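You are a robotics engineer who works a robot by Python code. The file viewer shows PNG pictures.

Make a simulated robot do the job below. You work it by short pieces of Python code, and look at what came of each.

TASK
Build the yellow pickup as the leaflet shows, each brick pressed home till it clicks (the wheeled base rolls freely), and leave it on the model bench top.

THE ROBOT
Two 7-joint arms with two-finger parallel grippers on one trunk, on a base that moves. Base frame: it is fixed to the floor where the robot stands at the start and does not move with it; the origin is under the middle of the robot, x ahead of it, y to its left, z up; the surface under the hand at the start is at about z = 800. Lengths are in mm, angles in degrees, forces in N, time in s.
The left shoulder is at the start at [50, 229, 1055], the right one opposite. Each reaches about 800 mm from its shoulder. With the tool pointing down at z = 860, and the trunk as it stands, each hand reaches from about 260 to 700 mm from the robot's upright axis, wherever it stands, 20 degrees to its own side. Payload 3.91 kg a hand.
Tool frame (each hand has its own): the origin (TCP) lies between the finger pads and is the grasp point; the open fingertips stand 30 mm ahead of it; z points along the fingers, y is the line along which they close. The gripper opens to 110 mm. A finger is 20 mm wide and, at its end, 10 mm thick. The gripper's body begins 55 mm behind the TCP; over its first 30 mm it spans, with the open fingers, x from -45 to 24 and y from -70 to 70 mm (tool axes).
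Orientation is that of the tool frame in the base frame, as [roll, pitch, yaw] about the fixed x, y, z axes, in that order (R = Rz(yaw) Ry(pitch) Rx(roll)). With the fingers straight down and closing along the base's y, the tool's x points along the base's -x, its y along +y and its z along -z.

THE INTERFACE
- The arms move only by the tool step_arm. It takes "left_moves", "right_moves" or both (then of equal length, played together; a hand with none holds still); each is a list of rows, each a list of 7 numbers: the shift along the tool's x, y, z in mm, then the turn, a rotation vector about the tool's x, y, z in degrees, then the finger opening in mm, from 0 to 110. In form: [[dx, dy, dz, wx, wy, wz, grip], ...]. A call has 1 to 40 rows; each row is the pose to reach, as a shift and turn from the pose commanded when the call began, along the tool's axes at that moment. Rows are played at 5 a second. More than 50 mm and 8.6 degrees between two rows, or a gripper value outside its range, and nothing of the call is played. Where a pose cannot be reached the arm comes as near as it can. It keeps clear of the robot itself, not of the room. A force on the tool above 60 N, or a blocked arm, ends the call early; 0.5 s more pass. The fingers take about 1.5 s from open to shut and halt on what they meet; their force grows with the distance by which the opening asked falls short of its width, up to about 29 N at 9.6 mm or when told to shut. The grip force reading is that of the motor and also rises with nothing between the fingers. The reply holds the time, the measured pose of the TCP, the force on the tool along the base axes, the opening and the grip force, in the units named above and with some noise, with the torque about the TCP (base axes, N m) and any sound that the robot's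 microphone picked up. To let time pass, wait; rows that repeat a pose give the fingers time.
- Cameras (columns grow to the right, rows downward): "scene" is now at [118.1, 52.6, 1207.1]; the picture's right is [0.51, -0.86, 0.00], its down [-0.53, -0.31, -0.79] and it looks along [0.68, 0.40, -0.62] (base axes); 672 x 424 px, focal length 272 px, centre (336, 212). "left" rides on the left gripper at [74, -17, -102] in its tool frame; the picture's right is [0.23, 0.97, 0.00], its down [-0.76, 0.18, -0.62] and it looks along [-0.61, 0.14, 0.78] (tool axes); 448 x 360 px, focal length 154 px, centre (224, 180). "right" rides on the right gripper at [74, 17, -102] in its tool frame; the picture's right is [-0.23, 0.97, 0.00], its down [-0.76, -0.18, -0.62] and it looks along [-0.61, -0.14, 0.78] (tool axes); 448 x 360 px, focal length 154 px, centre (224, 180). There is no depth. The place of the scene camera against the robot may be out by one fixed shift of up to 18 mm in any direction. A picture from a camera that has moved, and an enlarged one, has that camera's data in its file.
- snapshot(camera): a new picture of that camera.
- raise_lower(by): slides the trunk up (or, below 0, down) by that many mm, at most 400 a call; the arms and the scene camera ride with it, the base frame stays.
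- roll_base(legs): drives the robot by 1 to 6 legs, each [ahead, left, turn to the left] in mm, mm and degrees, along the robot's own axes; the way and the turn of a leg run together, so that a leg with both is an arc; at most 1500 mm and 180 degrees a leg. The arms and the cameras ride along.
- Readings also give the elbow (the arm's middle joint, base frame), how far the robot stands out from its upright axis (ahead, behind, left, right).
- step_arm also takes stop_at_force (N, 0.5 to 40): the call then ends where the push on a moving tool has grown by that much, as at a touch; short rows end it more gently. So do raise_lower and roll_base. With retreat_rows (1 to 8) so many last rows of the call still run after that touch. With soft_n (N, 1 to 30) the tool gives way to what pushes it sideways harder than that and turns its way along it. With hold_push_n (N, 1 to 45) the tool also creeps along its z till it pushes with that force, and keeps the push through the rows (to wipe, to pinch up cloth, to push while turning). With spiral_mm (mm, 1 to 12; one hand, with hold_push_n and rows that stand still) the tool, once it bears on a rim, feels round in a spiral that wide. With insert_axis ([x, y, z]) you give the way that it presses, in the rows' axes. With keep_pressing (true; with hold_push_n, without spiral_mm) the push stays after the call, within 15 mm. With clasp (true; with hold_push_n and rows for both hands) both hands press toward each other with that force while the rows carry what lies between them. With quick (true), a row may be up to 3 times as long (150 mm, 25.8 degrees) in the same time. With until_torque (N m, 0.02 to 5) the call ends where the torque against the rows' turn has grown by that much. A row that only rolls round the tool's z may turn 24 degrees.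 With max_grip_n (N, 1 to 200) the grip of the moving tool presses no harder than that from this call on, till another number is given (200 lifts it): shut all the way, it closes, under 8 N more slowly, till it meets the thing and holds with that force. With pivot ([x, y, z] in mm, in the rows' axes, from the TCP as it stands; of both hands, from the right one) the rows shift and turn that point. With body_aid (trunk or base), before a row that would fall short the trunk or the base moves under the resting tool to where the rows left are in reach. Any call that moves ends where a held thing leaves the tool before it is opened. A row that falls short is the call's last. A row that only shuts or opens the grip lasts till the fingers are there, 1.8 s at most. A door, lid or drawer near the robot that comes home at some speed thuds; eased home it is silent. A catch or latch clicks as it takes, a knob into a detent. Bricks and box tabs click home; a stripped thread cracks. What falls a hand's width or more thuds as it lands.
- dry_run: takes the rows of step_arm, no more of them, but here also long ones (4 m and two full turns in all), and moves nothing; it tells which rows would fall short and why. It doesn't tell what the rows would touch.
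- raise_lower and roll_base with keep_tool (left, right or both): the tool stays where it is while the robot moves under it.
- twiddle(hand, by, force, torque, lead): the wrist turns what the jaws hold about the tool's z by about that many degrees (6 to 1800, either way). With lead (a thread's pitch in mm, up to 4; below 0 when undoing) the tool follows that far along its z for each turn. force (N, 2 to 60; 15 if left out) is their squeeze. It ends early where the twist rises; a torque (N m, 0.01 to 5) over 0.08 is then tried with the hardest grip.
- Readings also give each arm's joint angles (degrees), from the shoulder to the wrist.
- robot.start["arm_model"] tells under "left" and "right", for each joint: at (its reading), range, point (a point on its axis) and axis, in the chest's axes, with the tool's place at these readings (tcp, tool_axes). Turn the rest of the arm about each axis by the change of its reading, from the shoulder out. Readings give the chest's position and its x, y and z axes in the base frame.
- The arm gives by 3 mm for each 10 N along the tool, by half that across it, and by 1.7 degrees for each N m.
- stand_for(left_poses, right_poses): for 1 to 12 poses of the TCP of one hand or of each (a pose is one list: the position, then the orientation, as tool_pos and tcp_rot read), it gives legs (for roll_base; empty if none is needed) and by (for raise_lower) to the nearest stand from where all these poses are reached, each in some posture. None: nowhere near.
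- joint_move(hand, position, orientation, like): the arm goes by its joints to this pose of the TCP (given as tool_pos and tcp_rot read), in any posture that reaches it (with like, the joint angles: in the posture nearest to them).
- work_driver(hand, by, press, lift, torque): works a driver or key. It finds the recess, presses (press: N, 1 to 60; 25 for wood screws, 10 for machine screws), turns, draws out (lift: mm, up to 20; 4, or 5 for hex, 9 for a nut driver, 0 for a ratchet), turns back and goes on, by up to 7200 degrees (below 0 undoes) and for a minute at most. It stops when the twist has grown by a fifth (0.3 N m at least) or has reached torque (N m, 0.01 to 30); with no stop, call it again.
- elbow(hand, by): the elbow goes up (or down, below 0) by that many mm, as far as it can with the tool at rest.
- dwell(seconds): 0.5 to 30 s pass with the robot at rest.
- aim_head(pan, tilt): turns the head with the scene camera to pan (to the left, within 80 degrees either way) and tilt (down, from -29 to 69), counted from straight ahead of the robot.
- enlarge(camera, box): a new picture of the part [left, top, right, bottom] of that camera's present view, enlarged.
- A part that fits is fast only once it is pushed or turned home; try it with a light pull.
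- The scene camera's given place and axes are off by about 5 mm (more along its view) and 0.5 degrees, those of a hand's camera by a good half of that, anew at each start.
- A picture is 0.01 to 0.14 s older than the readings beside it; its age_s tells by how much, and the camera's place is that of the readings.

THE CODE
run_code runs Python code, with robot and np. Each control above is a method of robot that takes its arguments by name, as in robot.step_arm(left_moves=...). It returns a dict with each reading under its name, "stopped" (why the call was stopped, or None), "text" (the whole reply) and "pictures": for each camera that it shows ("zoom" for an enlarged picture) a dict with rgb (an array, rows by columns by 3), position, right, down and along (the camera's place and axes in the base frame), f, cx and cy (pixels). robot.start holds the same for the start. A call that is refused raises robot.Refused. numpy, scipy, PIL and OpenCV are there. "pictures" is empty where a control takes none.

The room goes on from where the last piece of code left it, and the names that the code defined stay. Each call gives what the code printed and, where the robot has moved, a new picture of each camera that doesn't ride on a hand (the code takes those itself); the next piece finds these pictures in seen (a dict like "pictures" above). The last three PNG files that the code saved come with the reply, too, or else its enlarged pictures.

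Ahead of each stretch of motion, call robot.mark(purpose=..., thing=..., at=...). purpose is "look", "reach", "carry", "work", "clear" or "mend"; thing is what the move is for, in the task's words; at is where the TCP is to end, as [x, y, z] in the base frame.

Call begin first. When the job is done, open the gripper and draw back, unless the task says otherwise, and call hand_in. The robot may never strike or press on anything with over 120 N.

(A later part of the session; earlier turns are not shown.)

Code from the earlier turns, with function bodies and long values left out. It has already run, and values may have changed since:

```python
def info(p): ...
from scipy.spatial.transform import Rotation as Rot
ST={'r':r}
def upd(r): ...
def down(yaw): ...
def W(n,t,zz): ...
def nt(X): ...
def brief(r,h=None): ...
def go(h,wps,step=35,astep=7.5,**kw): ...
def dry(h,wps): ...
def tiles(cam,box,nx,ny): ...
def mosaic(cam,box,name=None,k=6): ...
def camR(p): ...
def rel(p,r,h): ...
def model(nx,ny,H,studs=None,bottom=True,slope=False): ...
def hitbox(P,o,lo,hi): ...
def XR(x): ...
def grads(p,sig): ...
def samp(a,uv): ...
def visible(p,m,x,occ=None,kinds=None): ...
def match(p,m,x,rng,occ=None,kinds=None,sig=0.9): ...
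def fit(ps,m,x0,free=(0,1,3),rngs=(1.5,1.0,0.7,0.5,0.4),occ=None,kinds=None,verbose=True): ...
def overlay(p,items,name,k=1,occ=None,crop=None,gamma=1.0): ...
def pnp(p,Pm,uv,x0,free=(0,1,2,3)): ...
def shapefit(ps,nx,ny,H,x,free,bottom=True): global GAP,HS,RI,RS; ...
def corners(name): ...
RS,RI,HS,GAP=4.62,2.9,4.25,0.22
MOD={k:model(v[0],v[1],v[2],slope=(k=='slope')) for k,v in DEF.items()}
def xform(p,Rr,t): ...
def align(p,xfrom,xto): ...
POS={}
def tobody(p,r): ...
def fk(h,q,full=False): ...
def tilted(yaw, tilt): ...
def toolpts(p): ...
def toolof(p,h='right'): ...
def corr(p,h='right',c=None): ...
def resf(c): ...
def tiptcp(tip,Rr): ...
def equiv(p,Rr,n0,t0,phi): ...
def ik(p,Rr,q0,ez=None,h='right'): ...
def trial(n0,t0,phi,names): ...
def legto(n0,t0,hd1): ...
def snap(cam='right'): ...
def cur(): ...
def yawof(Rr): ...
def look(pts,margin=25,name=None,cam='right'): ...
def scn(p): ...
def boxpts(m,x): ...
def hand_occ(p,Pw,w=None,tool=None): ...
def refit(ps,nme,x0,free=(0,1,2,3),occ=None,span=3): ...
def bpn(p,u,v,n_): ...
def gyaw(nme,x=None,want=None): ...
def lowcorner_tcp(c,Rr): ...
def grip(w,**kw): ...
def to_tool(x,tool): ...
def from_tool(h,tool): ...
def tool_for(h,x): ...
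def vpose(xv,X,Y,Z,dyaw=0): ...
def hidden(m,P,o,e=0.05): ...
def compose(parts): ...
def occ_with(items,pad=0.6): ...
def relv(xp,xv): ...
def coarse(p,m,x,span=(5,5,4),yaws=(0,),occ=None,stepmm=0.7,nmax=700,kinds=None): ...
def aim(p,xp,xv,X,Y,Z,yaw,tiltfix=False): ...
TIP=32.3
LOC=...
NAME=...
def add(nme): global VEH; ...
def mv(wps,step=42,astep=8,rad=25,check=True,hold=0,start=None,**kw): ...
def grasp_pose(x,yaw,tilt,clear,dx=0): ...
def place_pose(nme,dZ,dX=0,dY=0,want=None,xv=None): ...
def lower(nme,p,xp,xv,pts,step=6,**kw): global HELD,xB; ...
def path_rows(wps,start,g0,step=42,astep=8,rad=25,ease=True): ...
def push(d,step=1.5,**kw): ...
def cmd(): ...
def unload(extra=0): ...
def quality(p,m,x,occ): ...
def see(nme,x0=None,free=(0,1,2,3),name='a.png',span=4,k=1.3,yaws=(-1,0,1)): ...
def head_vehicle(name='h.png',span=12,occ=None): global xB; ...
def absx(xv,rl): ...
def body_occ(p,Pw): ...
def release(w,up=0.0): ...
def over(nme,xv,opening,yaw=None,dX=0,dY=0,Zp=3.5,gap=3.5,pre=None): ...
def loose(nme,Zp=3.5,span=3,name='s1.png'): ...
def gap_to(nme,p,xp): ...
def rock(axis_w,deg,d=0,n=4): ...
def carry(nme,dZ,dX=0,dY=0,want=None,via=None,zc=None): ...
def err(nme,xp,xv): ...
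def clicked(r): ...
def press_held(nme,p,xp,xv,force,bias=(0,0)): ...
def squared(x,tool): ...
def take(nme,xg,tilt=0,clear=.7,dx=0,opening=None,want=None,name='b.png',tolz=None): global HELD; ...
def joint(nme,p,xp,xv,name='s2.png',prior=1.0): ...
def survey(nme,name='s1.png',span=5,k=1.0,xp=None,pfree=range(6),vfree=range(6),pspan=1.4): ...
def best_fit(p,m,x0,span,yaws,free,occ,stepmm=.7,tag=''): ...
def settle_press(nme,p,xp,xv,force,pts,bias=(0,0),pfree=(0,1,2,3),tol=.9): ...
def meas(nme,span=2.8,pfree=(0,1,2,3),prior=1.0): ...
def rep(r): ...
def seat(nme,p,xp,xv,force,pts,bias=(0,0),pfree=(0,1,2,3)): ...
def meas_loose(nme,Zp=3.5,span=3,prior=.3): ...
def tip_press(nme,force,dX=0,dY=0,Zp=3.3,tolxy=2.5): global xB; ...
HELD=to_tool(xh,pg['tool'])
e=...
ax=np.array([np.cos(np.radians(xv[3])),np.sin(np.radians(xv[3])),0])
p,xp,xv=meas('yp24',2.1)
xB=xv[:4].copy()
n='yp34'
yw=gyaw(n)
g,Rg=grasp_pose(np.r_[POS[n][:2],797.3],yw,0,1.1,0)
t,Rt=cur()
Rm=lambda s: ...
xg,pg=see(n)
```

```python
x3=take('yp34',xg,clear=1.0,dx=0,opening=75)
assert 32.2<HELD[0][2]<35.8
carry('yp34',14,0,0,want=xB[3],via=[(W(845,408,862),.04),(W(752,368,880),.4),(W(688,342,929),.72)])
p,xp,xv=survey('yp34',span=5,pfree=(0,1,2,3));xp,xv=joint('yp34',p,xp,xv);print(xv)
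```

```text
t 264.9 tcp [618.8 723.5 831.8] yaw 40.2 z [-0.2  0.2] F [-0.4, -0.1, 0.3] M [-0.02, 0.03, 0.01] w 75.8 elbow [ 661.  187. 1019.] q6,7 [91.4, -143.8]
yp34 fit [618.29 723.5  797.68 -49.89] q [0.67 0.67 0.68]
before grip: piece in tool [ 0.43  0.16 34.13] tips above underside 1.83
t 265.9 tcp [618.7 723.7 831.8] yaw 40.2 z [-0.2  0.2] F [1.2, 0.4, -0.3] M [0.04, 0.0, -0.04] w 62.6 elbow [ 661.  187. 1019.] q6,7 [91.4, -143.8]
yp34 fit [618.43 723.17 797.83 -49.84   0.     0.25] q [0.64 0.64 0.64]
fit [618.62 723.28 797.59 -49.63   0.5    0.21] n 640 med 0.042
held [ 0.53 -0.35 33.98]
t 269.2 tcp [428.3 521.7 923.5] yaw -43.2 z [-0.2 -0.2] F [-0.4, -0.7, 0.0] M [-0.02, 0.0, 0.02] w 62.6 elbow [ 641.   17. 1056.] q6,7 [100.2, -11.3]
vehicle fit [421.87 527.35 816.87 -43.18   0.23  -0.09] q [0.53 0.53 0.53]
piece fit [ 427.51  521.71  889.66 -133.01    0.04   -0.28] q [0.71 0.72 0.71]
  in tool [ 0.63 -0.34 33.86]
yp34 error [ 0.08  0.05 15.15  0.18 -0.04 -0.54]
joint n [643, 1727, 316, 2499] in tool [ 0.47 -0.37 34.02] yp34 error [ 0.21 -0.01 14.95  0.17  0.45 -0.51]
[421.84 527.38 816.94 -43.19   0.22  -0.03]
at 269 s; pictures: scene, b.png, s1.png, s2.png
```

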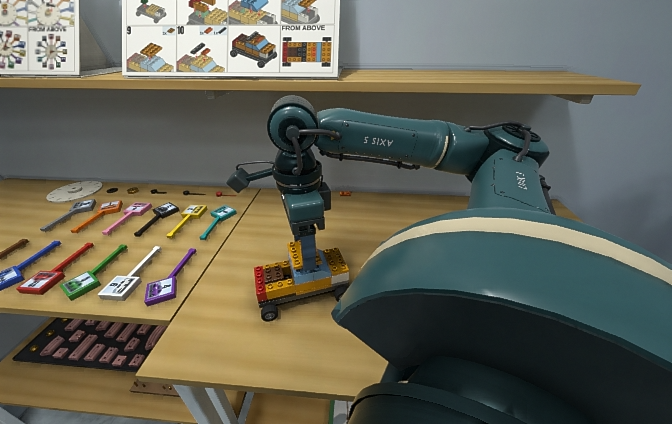

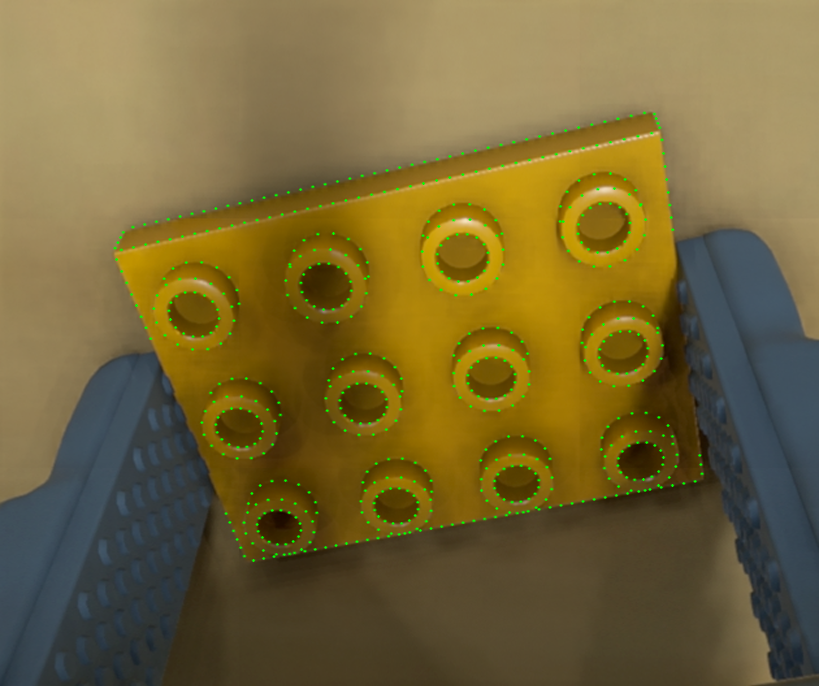

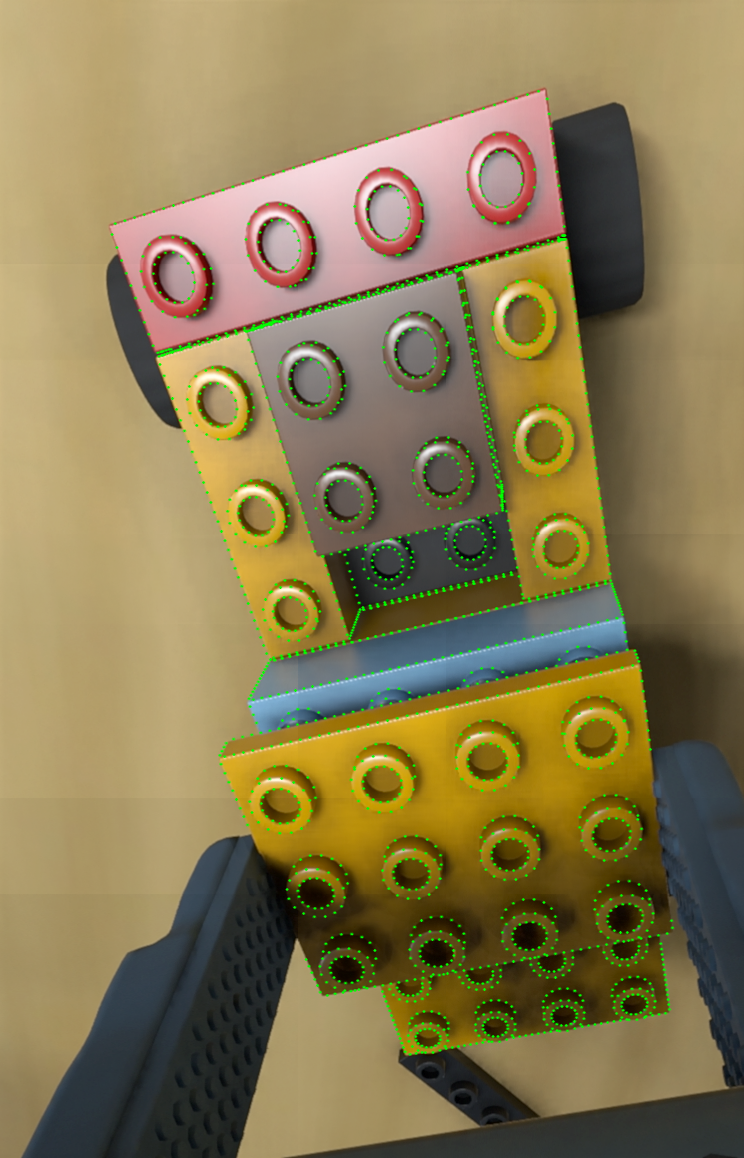

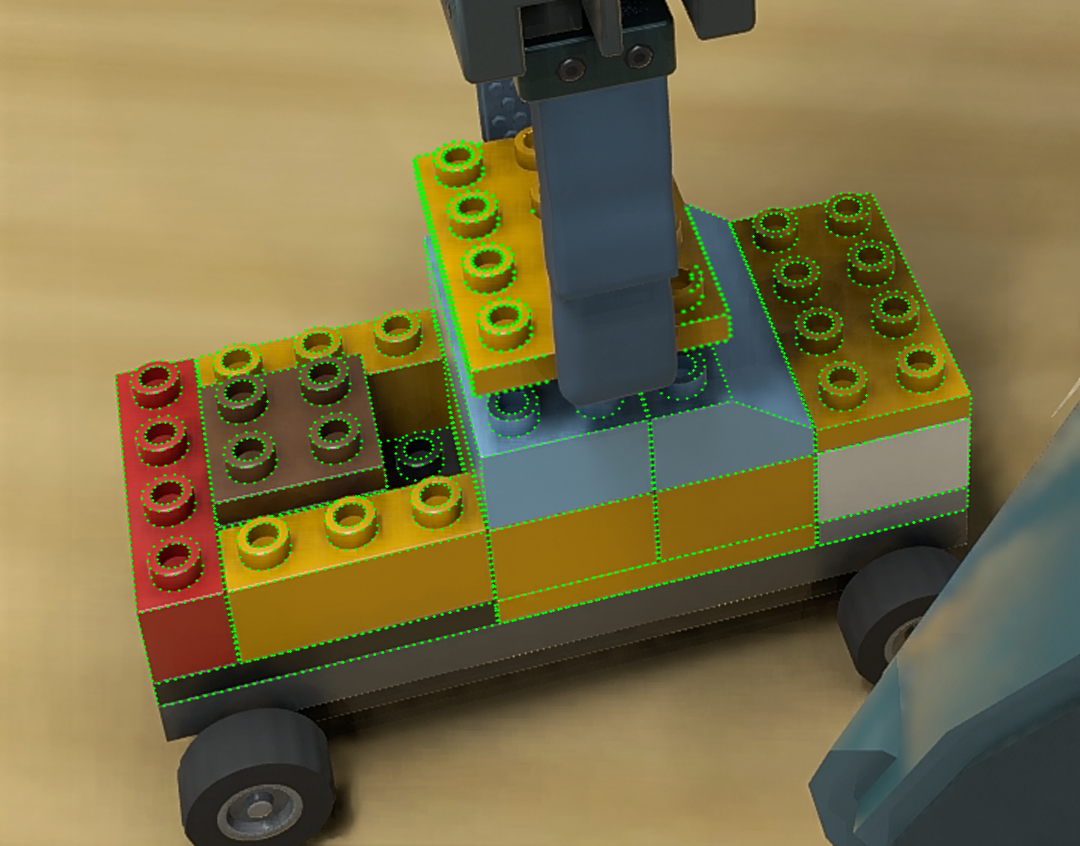

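```python
p,xp,xv=seat('yp34',p,xp,xv,18,[(0,0,6.2)])
```

```text
t 270.5 tcp [429.7 521.7 913.6] yaw -43.5 z [ 0.1 -0.1] F [0.5, 0.8, -0.3] M [0.01, 0.02, 0.01] w 62.6 elbow [ 642.   12. 1058.] q6,7 [98.5, -11.1]
    yp34 hand [ 0.19 -0.49  4.99 -0.39] joint [ 0.16 -0.51  4.97 -0.38  0.54 -0.23] q 0.72 in tool [ 0.45 -0.37 34.05]
t 271.3 tcp [429.1 523.  913.2] yaw -43.0 z [ 0.2 -0.1] F [-0.5, 0.1, 1.9] M [0.03, -0.04, -0.06] w 62.6 elbow [ 642.   12. 1058.] q6,7 [98.2, -11.6]
    yp34 hand [0.28 0.01 3.91 0.23] joint [ 0.23 -0.03  3.89  0.19  0.45 -0.31] q 0.72 in tool [ 0.45 -0.37 34.04]
t 272.6 tcp [427.  522.8 911.6] yaw -43.2 z [0.1 0.4] F [-2.2, -2.3, 25.6] M [0.01, 0.09, -0.15] w 62.6 elbow [ 644.   12. 1057.] q6,7 [97.3, -11.7]
    yp34 hand [ 0.19 -0.    2.82  0.05] joint [0.13 0.   2.92 0.02 0.15 0.05] q 0.69 in tool [ 0.5  -0.35 33.93]
at 273 s; pictures: scene, s1.png, s2.png
```

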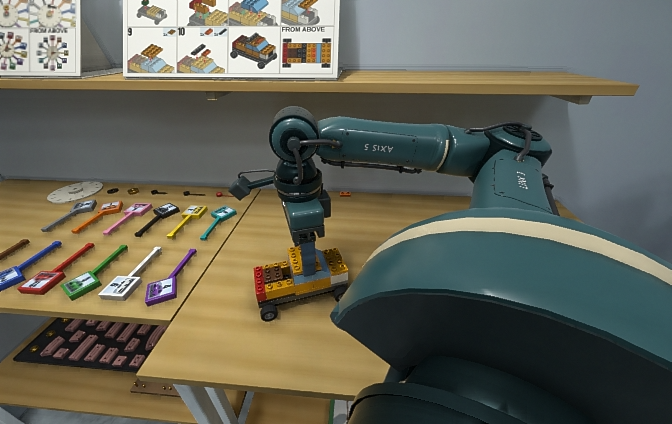

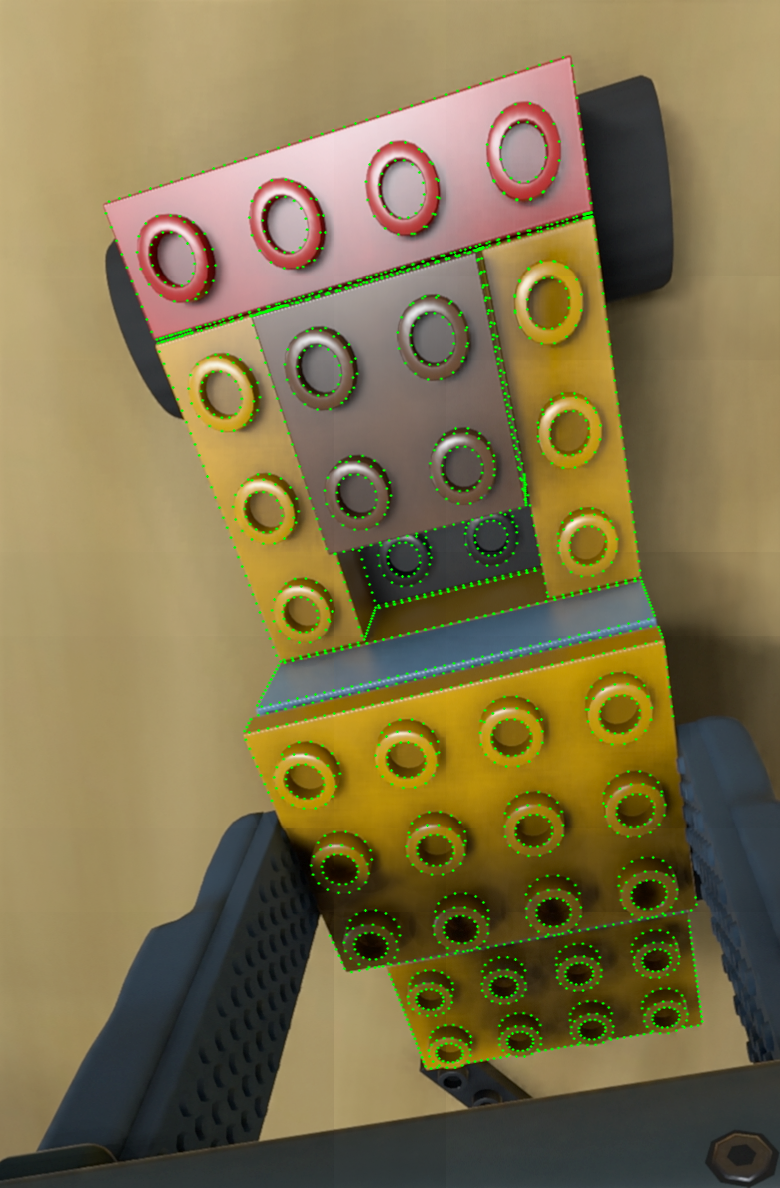

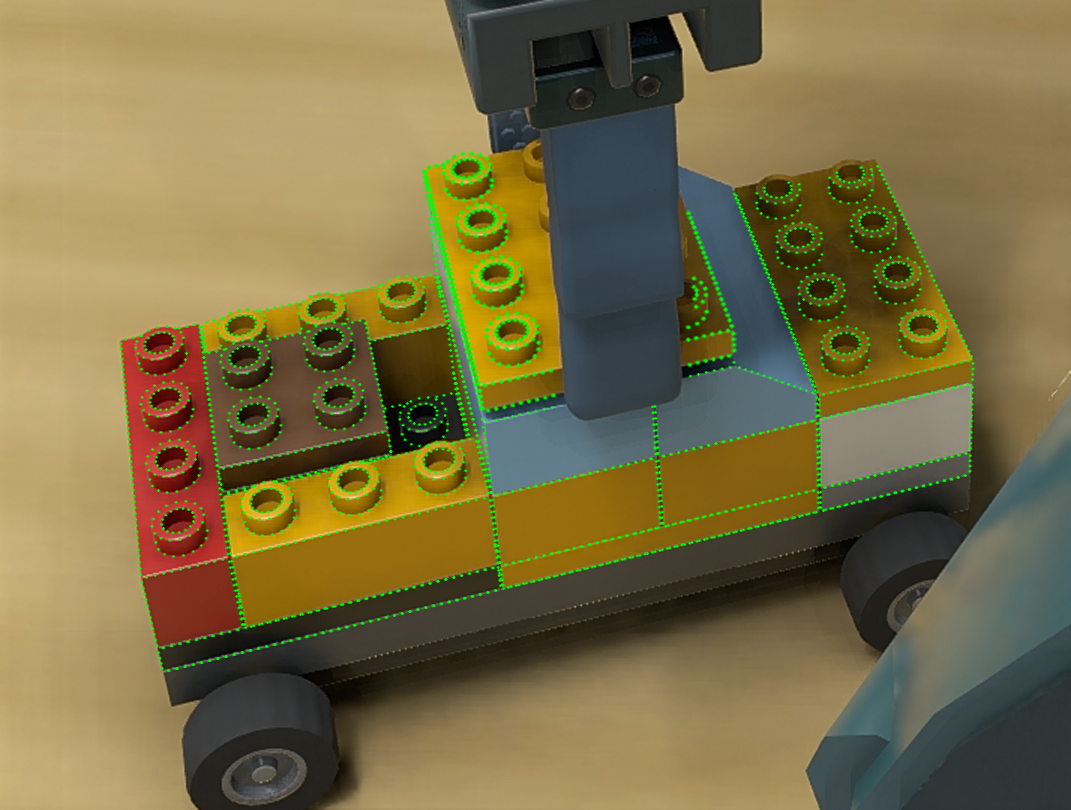

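```python
def over(nme,xv,opening,yaw=None,dX=0,dY=0,Zp=3.5,gap=3.5):
    X,Y,Z,_=LOC[nme];m=MOD[nme];t,Rt=cur();Rp=down(xv[3] if yaw is None else yaw)
    c=vpose(xv,X+dX,Y+dY,Z+Zp+m['H']+HS+gap+TIP)[:3]
    low=min((t+Rt.apply([s,0,TIP]))[2] for s in (-10,10));up=max(0.5,c[2]-TIP-low)
    st=cmd();g0=ST['rightg']
    r1=path_rows([(t+[0,0,up],Rt,g0)],st,g0,9,6,0)
    full=path_rows([(t+[0,0,up],Rt,g0),(c,Rp,opening)],st,g0,9,6,0)
    def row(P,Rr,g): return [*st[1].inv().apply(P-st[0]).tolist(),*np.degrees((st[1].inv()*Rr).as_rotvec()).tolist(),float(g)]
    dR=(Rt.inv()*Rp).as_rotvec();n=max(2,int(np.ceil(np.degrees(np.linalg.norm(dR))/7)),int(np.ceil(np.linalg.norm(c-t-[0,0,up])/9)))
    rows=r1+[row(t+[0,0,up]+(c-t-[0,0,up])*(i+1)/n,Rt*Rot.from_rotvec(dR*(i+1)/n),g0 if i==0 else opening) for i in range(n)]
    rows+=[rows[-1]]*2
    assert 'every row is in reach' in robot.dry_run(right_moves=rows)['text']
    r=upd(robot.step_arm(right_moves=rows));ST['rightg']=opening;rep(r)
    if abs(r['right_grip_width']-opening)>2: grip(opening)
xB=xv[:4].copy();xB[2]=817
robot.mark(purpose='work',thing=NAME['yp34'],at=vpose(xB,8,0,44.8+6.4+4.25+TIP)[:3].tolist())
release(70)
over('yp34',xB,38,Zp=2.9)
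p,xp,xv=tip_press('yp34',42,Zp=2.9)
```

```text
t 273.6 tcp [429.7 522.9 909.9] yaw -43.2 z [ 0.2 -0.1] F [-0.1, 0.0, -0.6] M [0.02, 0.01, 0.04] w 69.7 elbow [ 642.   14. 1056.] q6,7 [97.9, -11.6]
t 275.3 tcp [425.9 523.8 924.5] yaw -43.2 z [ 0.2 -0. ] F [0.2, 0.3, 0.0] M [0.01, 0.02, 0.02] w 37.9 elbow [ 648.   18. 1058.] q6,7 [100.8, -10.4]
    yp34 hand [ 0.11 -0.03  2.81  0.03 -0.08  0.04] joint [ 0.05 -0.02  2.84  0.04 -0.13  0.06] q 0.66
    aim in tool [-2.11  1.22 47.77] gap 4.5
t 277.8 tcp [427.4 523.8 918.3] yaw -43.2 z [-0.2  0.7] F [0.6, -0.5, 39.9] M [-0.09, 0.16, 0.07] w 37.9 elbow [ 642.   12. 1059.] q6,7 [98.0, -11.7]
  >>> ['heard: click']
    yp34 hand [ 0.11 -0.02 -0.21 -0.03  0.11  0.11] joint [ 0.02 -0.   -0.13 -0.03  0.16  0.13] q 0.65
    tips over seated studs by -0.19
at 278 s; pictures: scene, s1.png, s2.png
```

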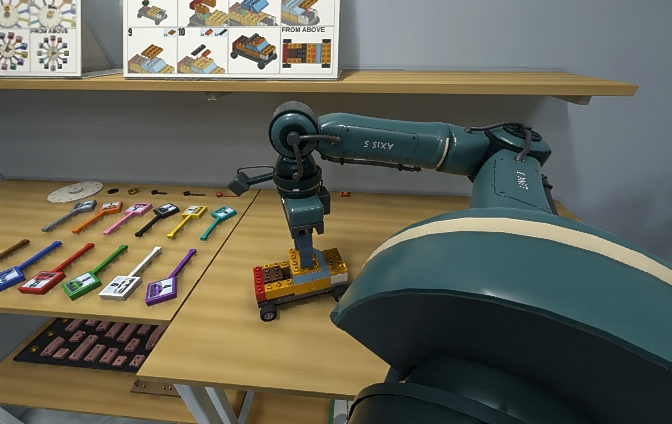

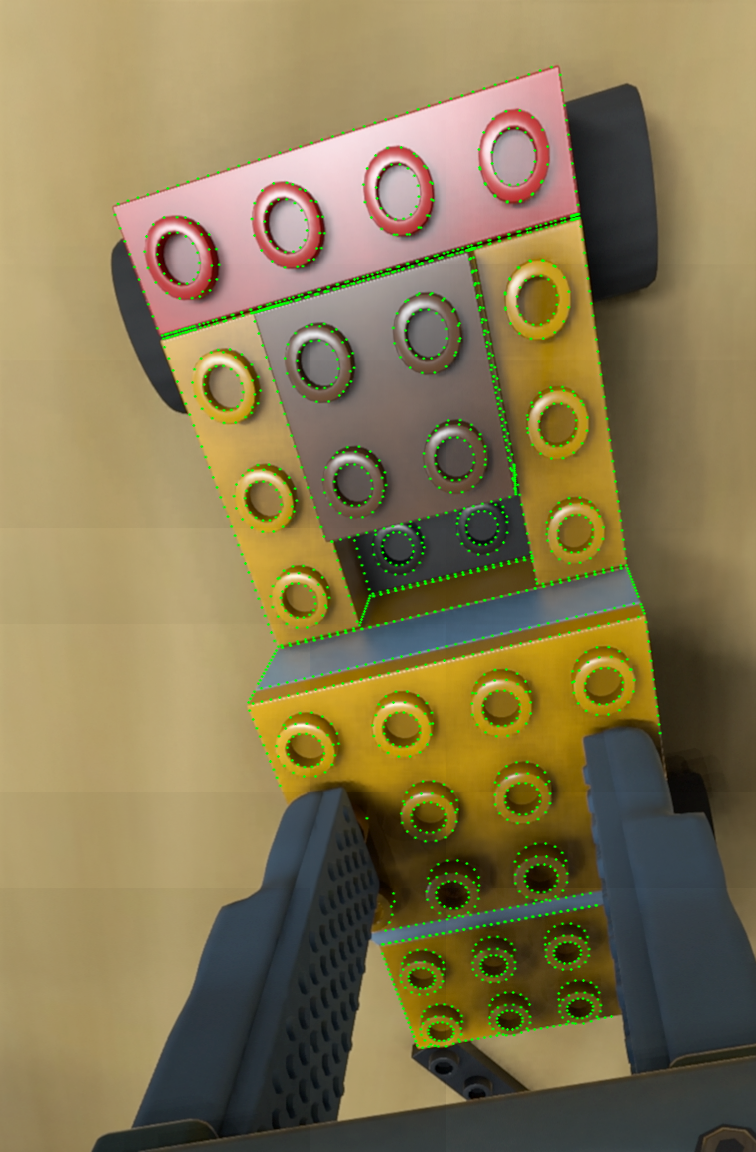

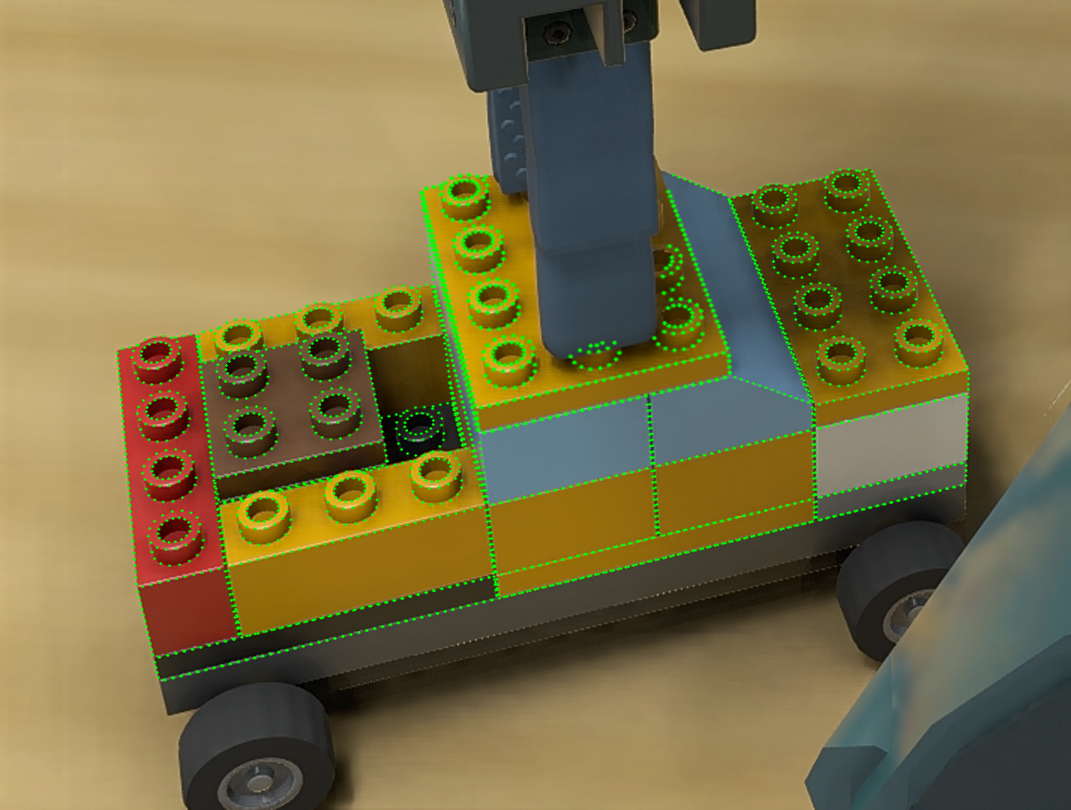

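```python
add('yp34');xB=xv[:4].copy();xB[2]=817
n='k14';yw=gyaw(n);g,Rg=grasp_pose(np.r_[POS[n][:2],797.5],yw,0,1.1,0)
print(yw,nt(g))
t,Rt=cur();Rm=lambda s:Rt*Rot.from_rotvec((Rt.inv()*Rg).as_rotvec()*s)
robot.mark(purpose='reach',thing=NAME[n],at=g.tolist())
mv([(t+[0,0,12],Rt,38),(W(612,272,930),Rm(.2),42),(W(628,186,908),Rm(.82),74),(g+[0,0,19],Rg,78)],rad=8,step=34,hold=1)
xg,pg=see(n)
```

```text
-104.54535055352449 [631.22 155.71 830.9 ]
t 280.8 tcp [516.8 394.9 850.4] yaw -104.1 z [-0.2 -0.6] F [-0.1, -0.5, -0.3] M [0.0, -0.01, 0.01] w 78.0 elbow [ 531. -119. 1110.] q6,7 [77.0, 21.2]
k14 fit [513.38 395.87 796.72 -14.51] q [0.49 0.49 0.49]
at 281 s; pictures: scene, a.png
```

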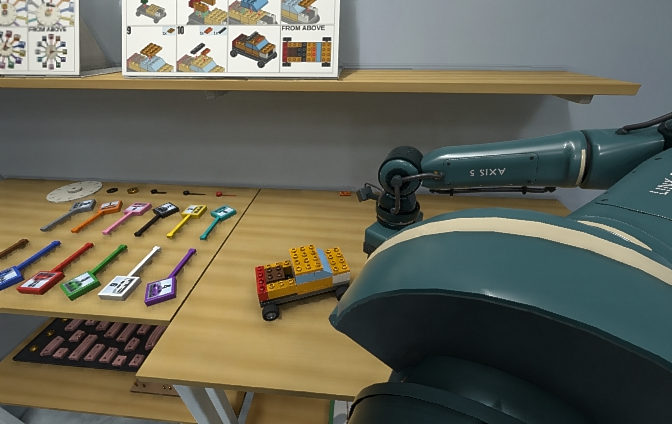

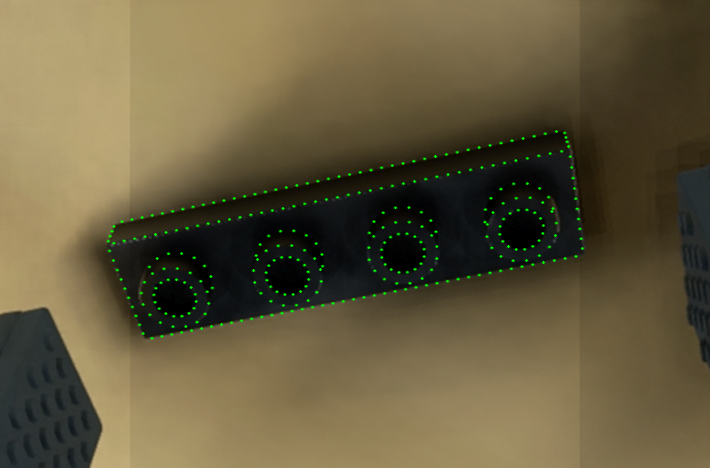

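```python
x3=take('k14',xg,clear=1.7,dx=0,opening=75)
assert 32.2<HELD[0][2]<35.8
carry('k14',14,0,0,want=xB[3],via=[(W(630,162,882),.05),(W(620,215,930),.45)])
p,xp,xv=survey('k14',span=5,pfree=(0,1,2,3));xp,xv=joint('k14',p,xp,xv);print(xv)
```

```text
t 281.9 tcp [511.9 396.9 830.8] yaw -104.4 z [ 0.1 -0.4] F [-0.2, 1.1, 2.0] M [0.04, 0.14, -0.01] w 75.2 elbow [ 537. -113. 1109.] q6,7 [73.1, 23.6]
k14 fit [513.12 396.82 797.72 -14.38] q [0.42 0.41 0.41]
before grip: piece in tool [ 0.48  1.07 33.11] tips above underside 0.74
t 283.2 tcp [514.4 397.1 830.4] yaw -104.8 z [ 0.1 -0. ] F [1.0, -0.1, 0.5] M [-0.02, 0.02, 0.01] w 63.3 elbow [ 536. -114. 1106.] q6,7 [72.8, 23.9]
k14 fit [514.18 397.69 797.18 -14.8    0.    -0.08] q [0.45 0.45 0.45]
fit [514.1  397.77 797.1  -14.95   0.75   0.44] n 267 med 0.069
held [ 0.51 -0.41 33.22]
t 286.2 tcp [416.1 533.3 927.3] yaw -42.8 z [ 0.1 -0.1] F [0.3, -0.2, -1.2] M [0.02, 0.0, 0.03] w 63.3 elbow [ 648.   37. 1051.] q6,7 [102.7, -8.3]
vehicle fit [425.4  526.16 816.88 -42.82   0.38  -0.05] q [0.5 0.5 0.5]
piece fit [415.41 533.39 894.14  47.35  -0.12  -0.02] q [0.69 0.67 0.68]
  in tool [ 0.61 -0.44 33.12]
k14 error [-4.19 -0.96 13.25  0.18 -0.1   0.38]
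joint n [284, 2352, 53, 2656] in tool [ 0.62 -0.47 33.  ] k14 error [-4.2  -0.99 13.37 -0.03 -0.48  0.72]
[425.39 526.19 816.9  -42.82   0.4   -0.02]
at 286 s; pictures: scene, b.png, s1.png, s2.png
```

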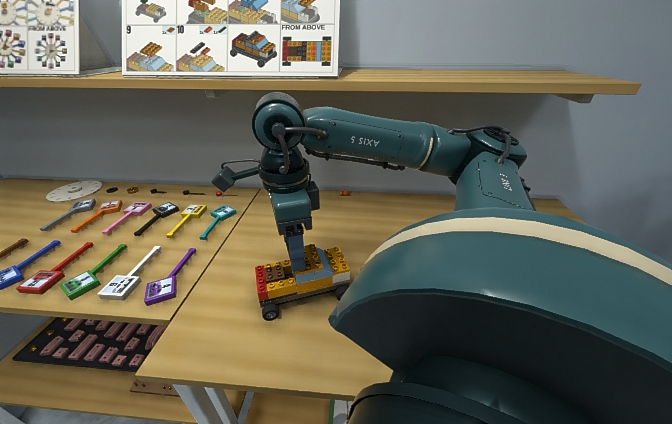

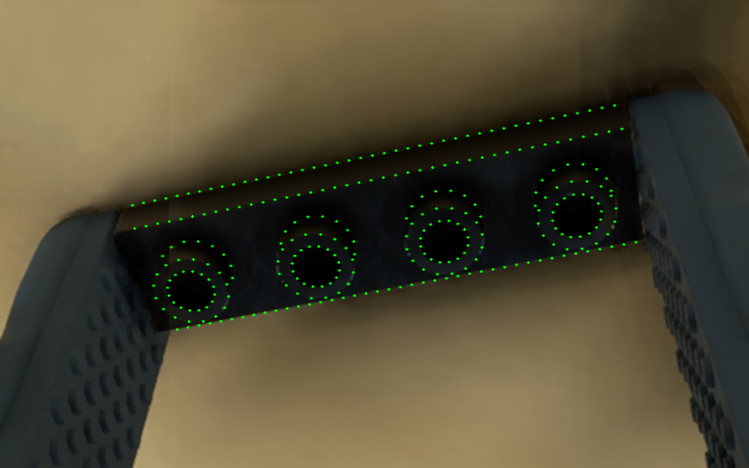

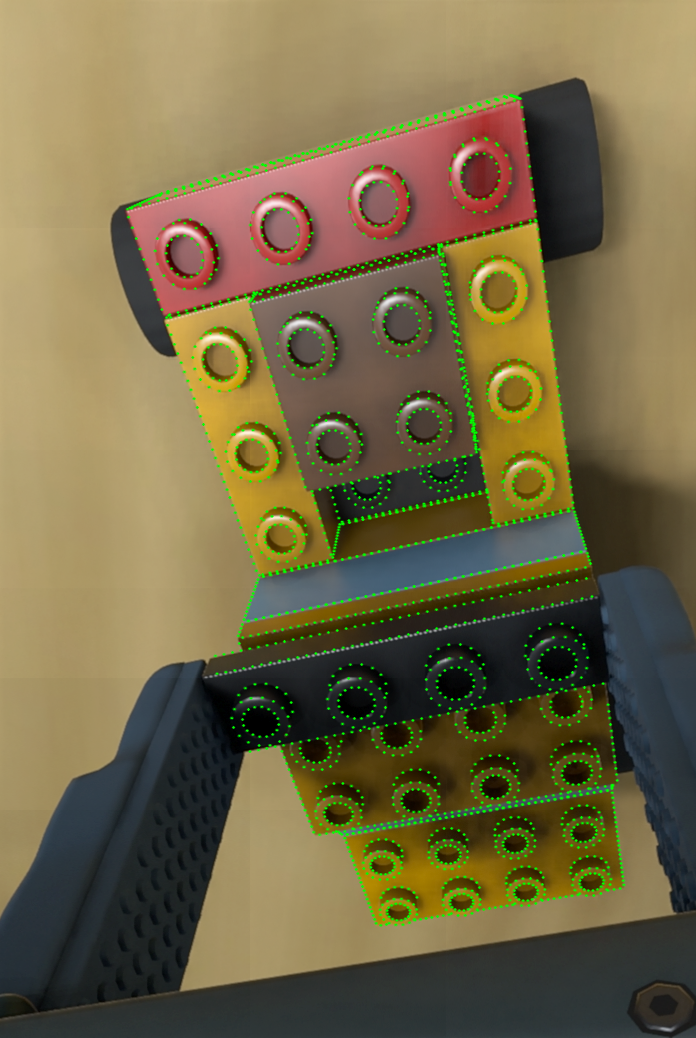

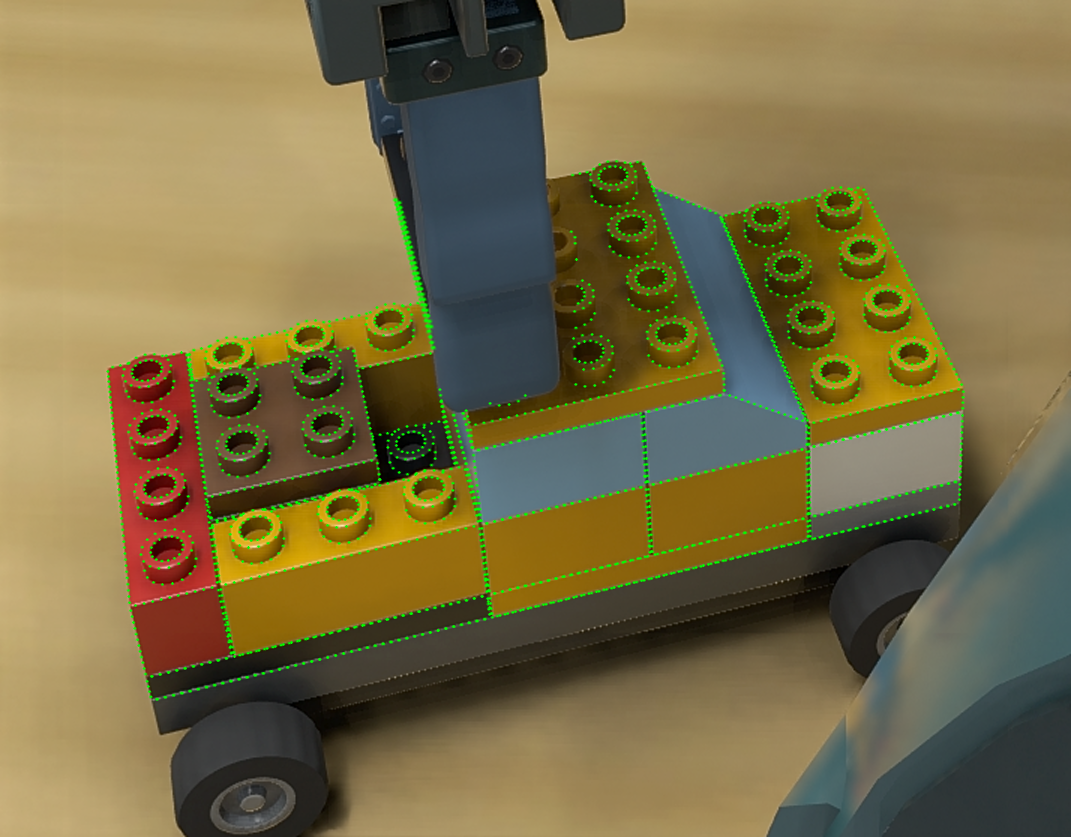

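```python
p,xp,xv=seat('k14',p,xp,xv,14,[(-.5,0,9),(0,0,6.3)])
```

```text
t 287.5 tcp [419.6 532.2 920. ] yaw -42.9 z [ 0.2 -0. ] F [-1.0, 0.3, 0.5] M [-0.01, -0.01, 0.05] w 63.3 elbow [ 648.   31. 1050.] q6,7 [101.2, -9.3]
    k14 hand [-0.17 -0.22  6.82  0.09] joint [ 0.05 -0.34  6.7  -0.17 -0.36  1.26] q 0.71 in tool [ 0.27 -0.62 33.54]
t 288.6 tcp [420.4 532.5 918.1] yaw -42.9 z [0.1 0. ] F [-0.6, -1.5, 4.3] M [0.0, -0.01, -0.01] w 63.3 elbow [ 649.   27. 1046.] q6,7 [100.5, -9.6]
    k14 hand [-0.03  0.7   4.07 -0.21] joint [ 0.16  0.66  3.84 -0.25 -0.86  1.32] q 0.72 in tool [ 0.25 -0.61 33.4 ]
at 289 s; pictures: scene, s1.png, s2.png
```

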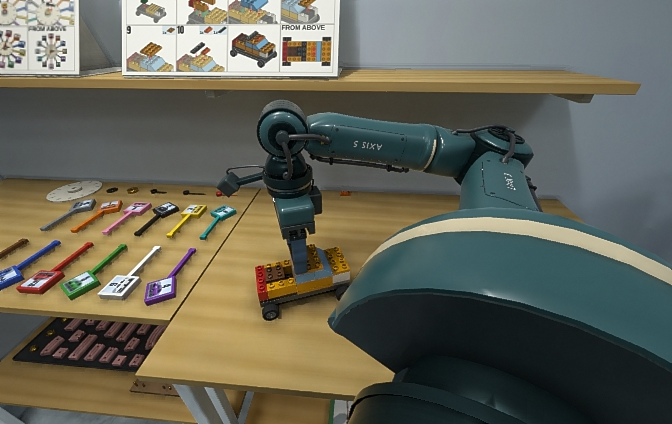

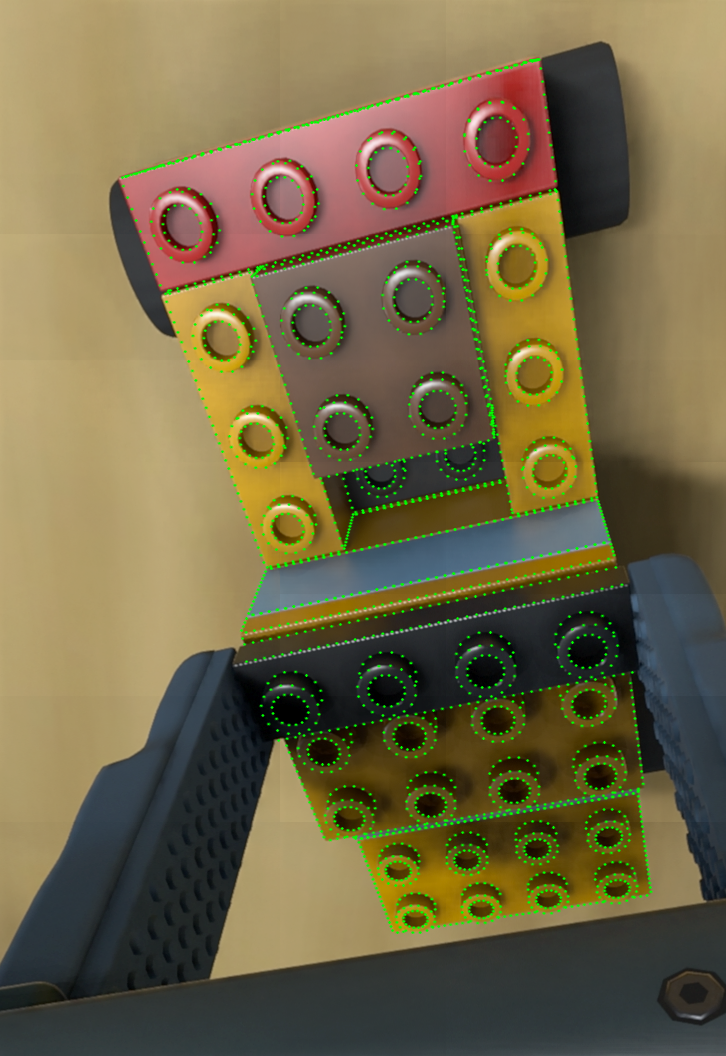

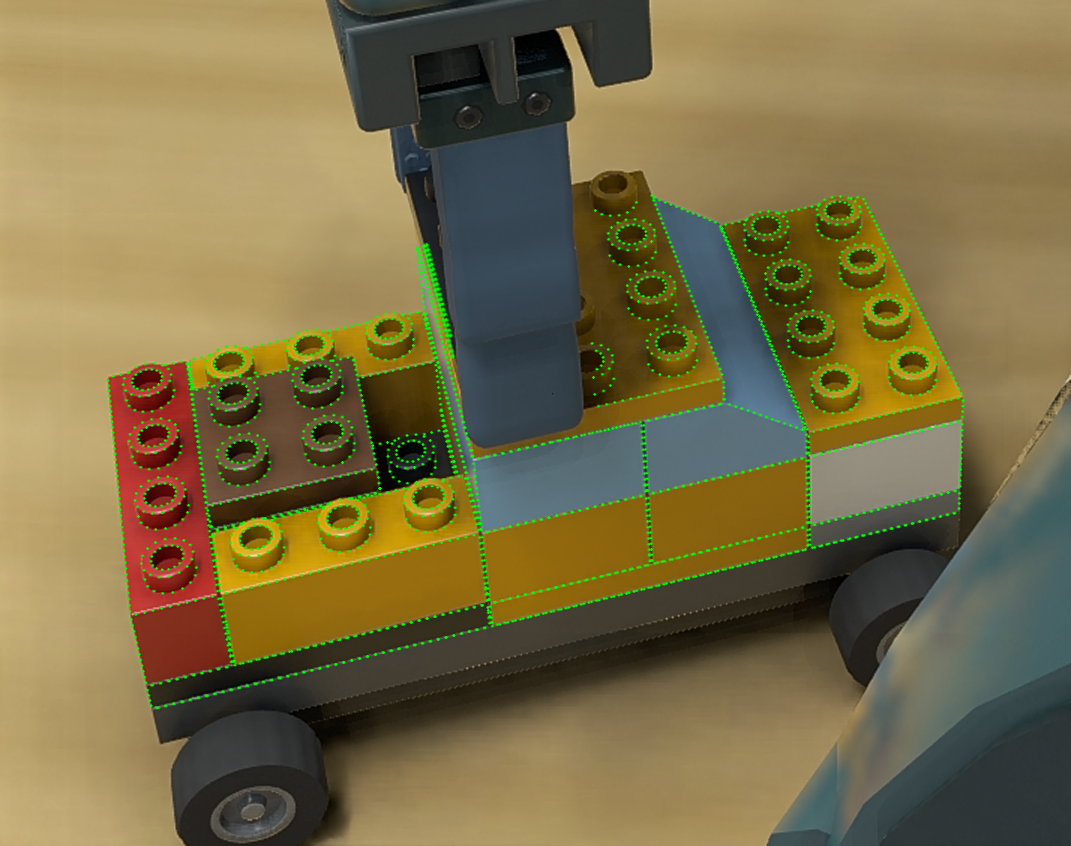

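```python
lower('k14',p,xp,xv,[(0.05,.2,3.4),(0.05,-.25,2.6)],step=.8,hold=1)
p,xp,xv=meas('k14',2.1,prior=3);e=ST['e']
if max(abs(e[0]),abs(e[1]))<.45 and e[2]<3.9:
    robot.mark(purpose='work',thing=NAME['k14'],at=(cur()[0]-[0,0,3.5]).tolist())
    push(e[2]+.41*(14-max(ST['r']['right_wrist_force'][2],0)),step=2.4);p,xp,xv=meas('k14',4,prior=3)
```

```text
t 289.7 tcp [419.2 531.4 918.7] yaw -42.7 z [ 0.1 -0.1] F [-1.5, 0.0, 1.5] M [-0.02, 0.02, -0.11] w 63.3 elbow [ 647.   30. 1051.] q6,7 [100.4, -9.7]
    k14 hand [ 0.51 -0.2   3.63  0.03] joint [ 0.46 -0.2   3.67 -0.   -0.78  1.21] q 0.71 in tool [ 0.39 -0.57 33.18]
at 290 s; pictures: scene, s1.png, s2.png
```

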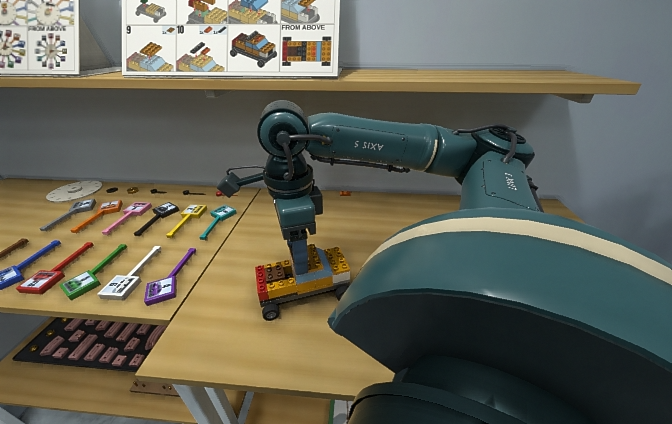

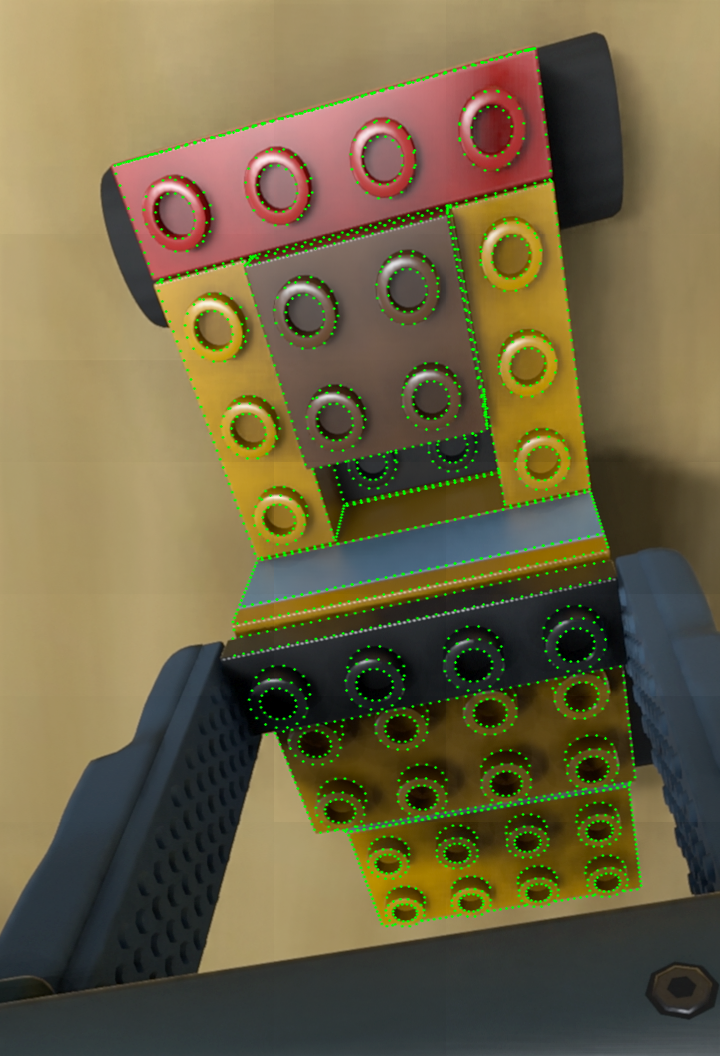

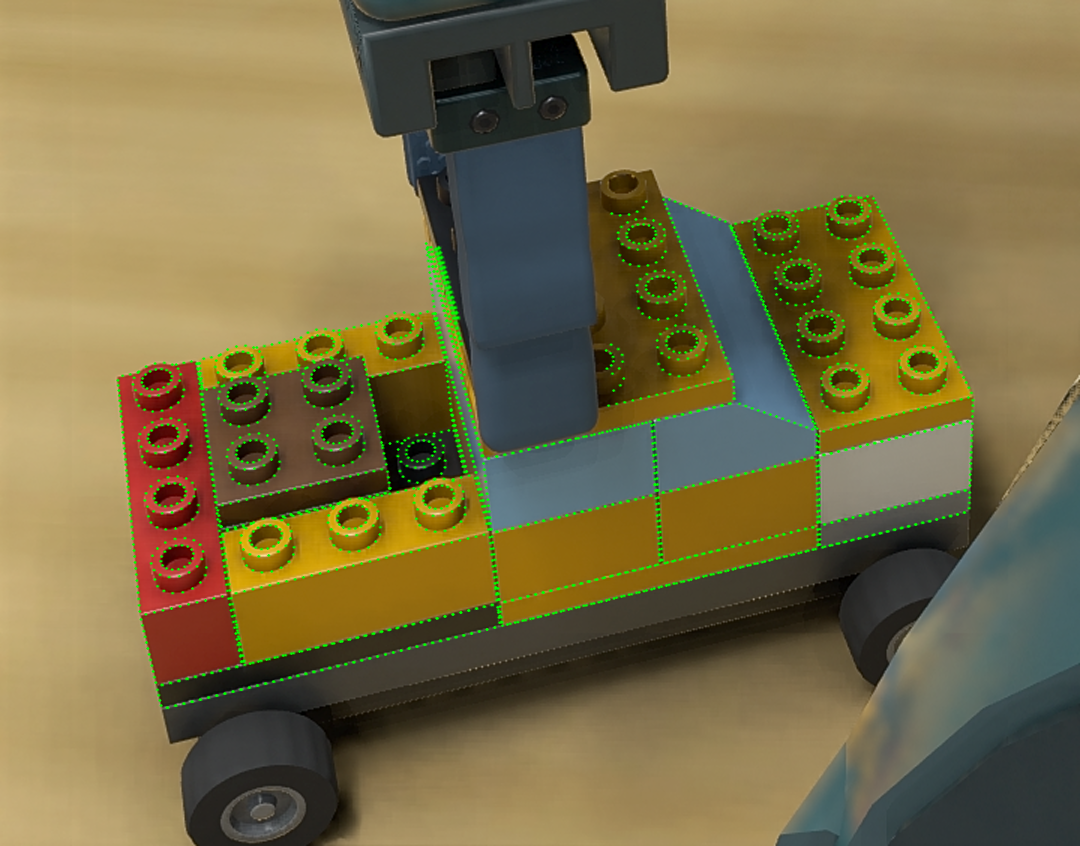

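```python
robot.mark(purpose='work',thing=NAME['k14'],at=(cur()[0]-[0,0,3.5]).tolist())
push(3.67+.41*(14-1.5),step=2.0);p,xp,xv=meas('k14',4,prior=3)
```

```text
t 291.0 tcp [419.  532.2 914.1] yaw -42.7 z [0.1 0.1] F [-1.0, -1.2, 13.3] M [0.01, -0.02, -0.21] w 63.3 elbow [ 648.   30. 1048.] q6,7 [99.5, -9.7]
  >>> ['heard: click']
    k14 hand [ 0.59 -0.23 -0.31 -0.08] joint [ 0.32 -0.15  0.14 -0.03 -0.77  1.04] q 0.67 in tool [ 0.48 -0.54 32.98]
at 291 s; pictures: scene, s1.png, s2.png
```

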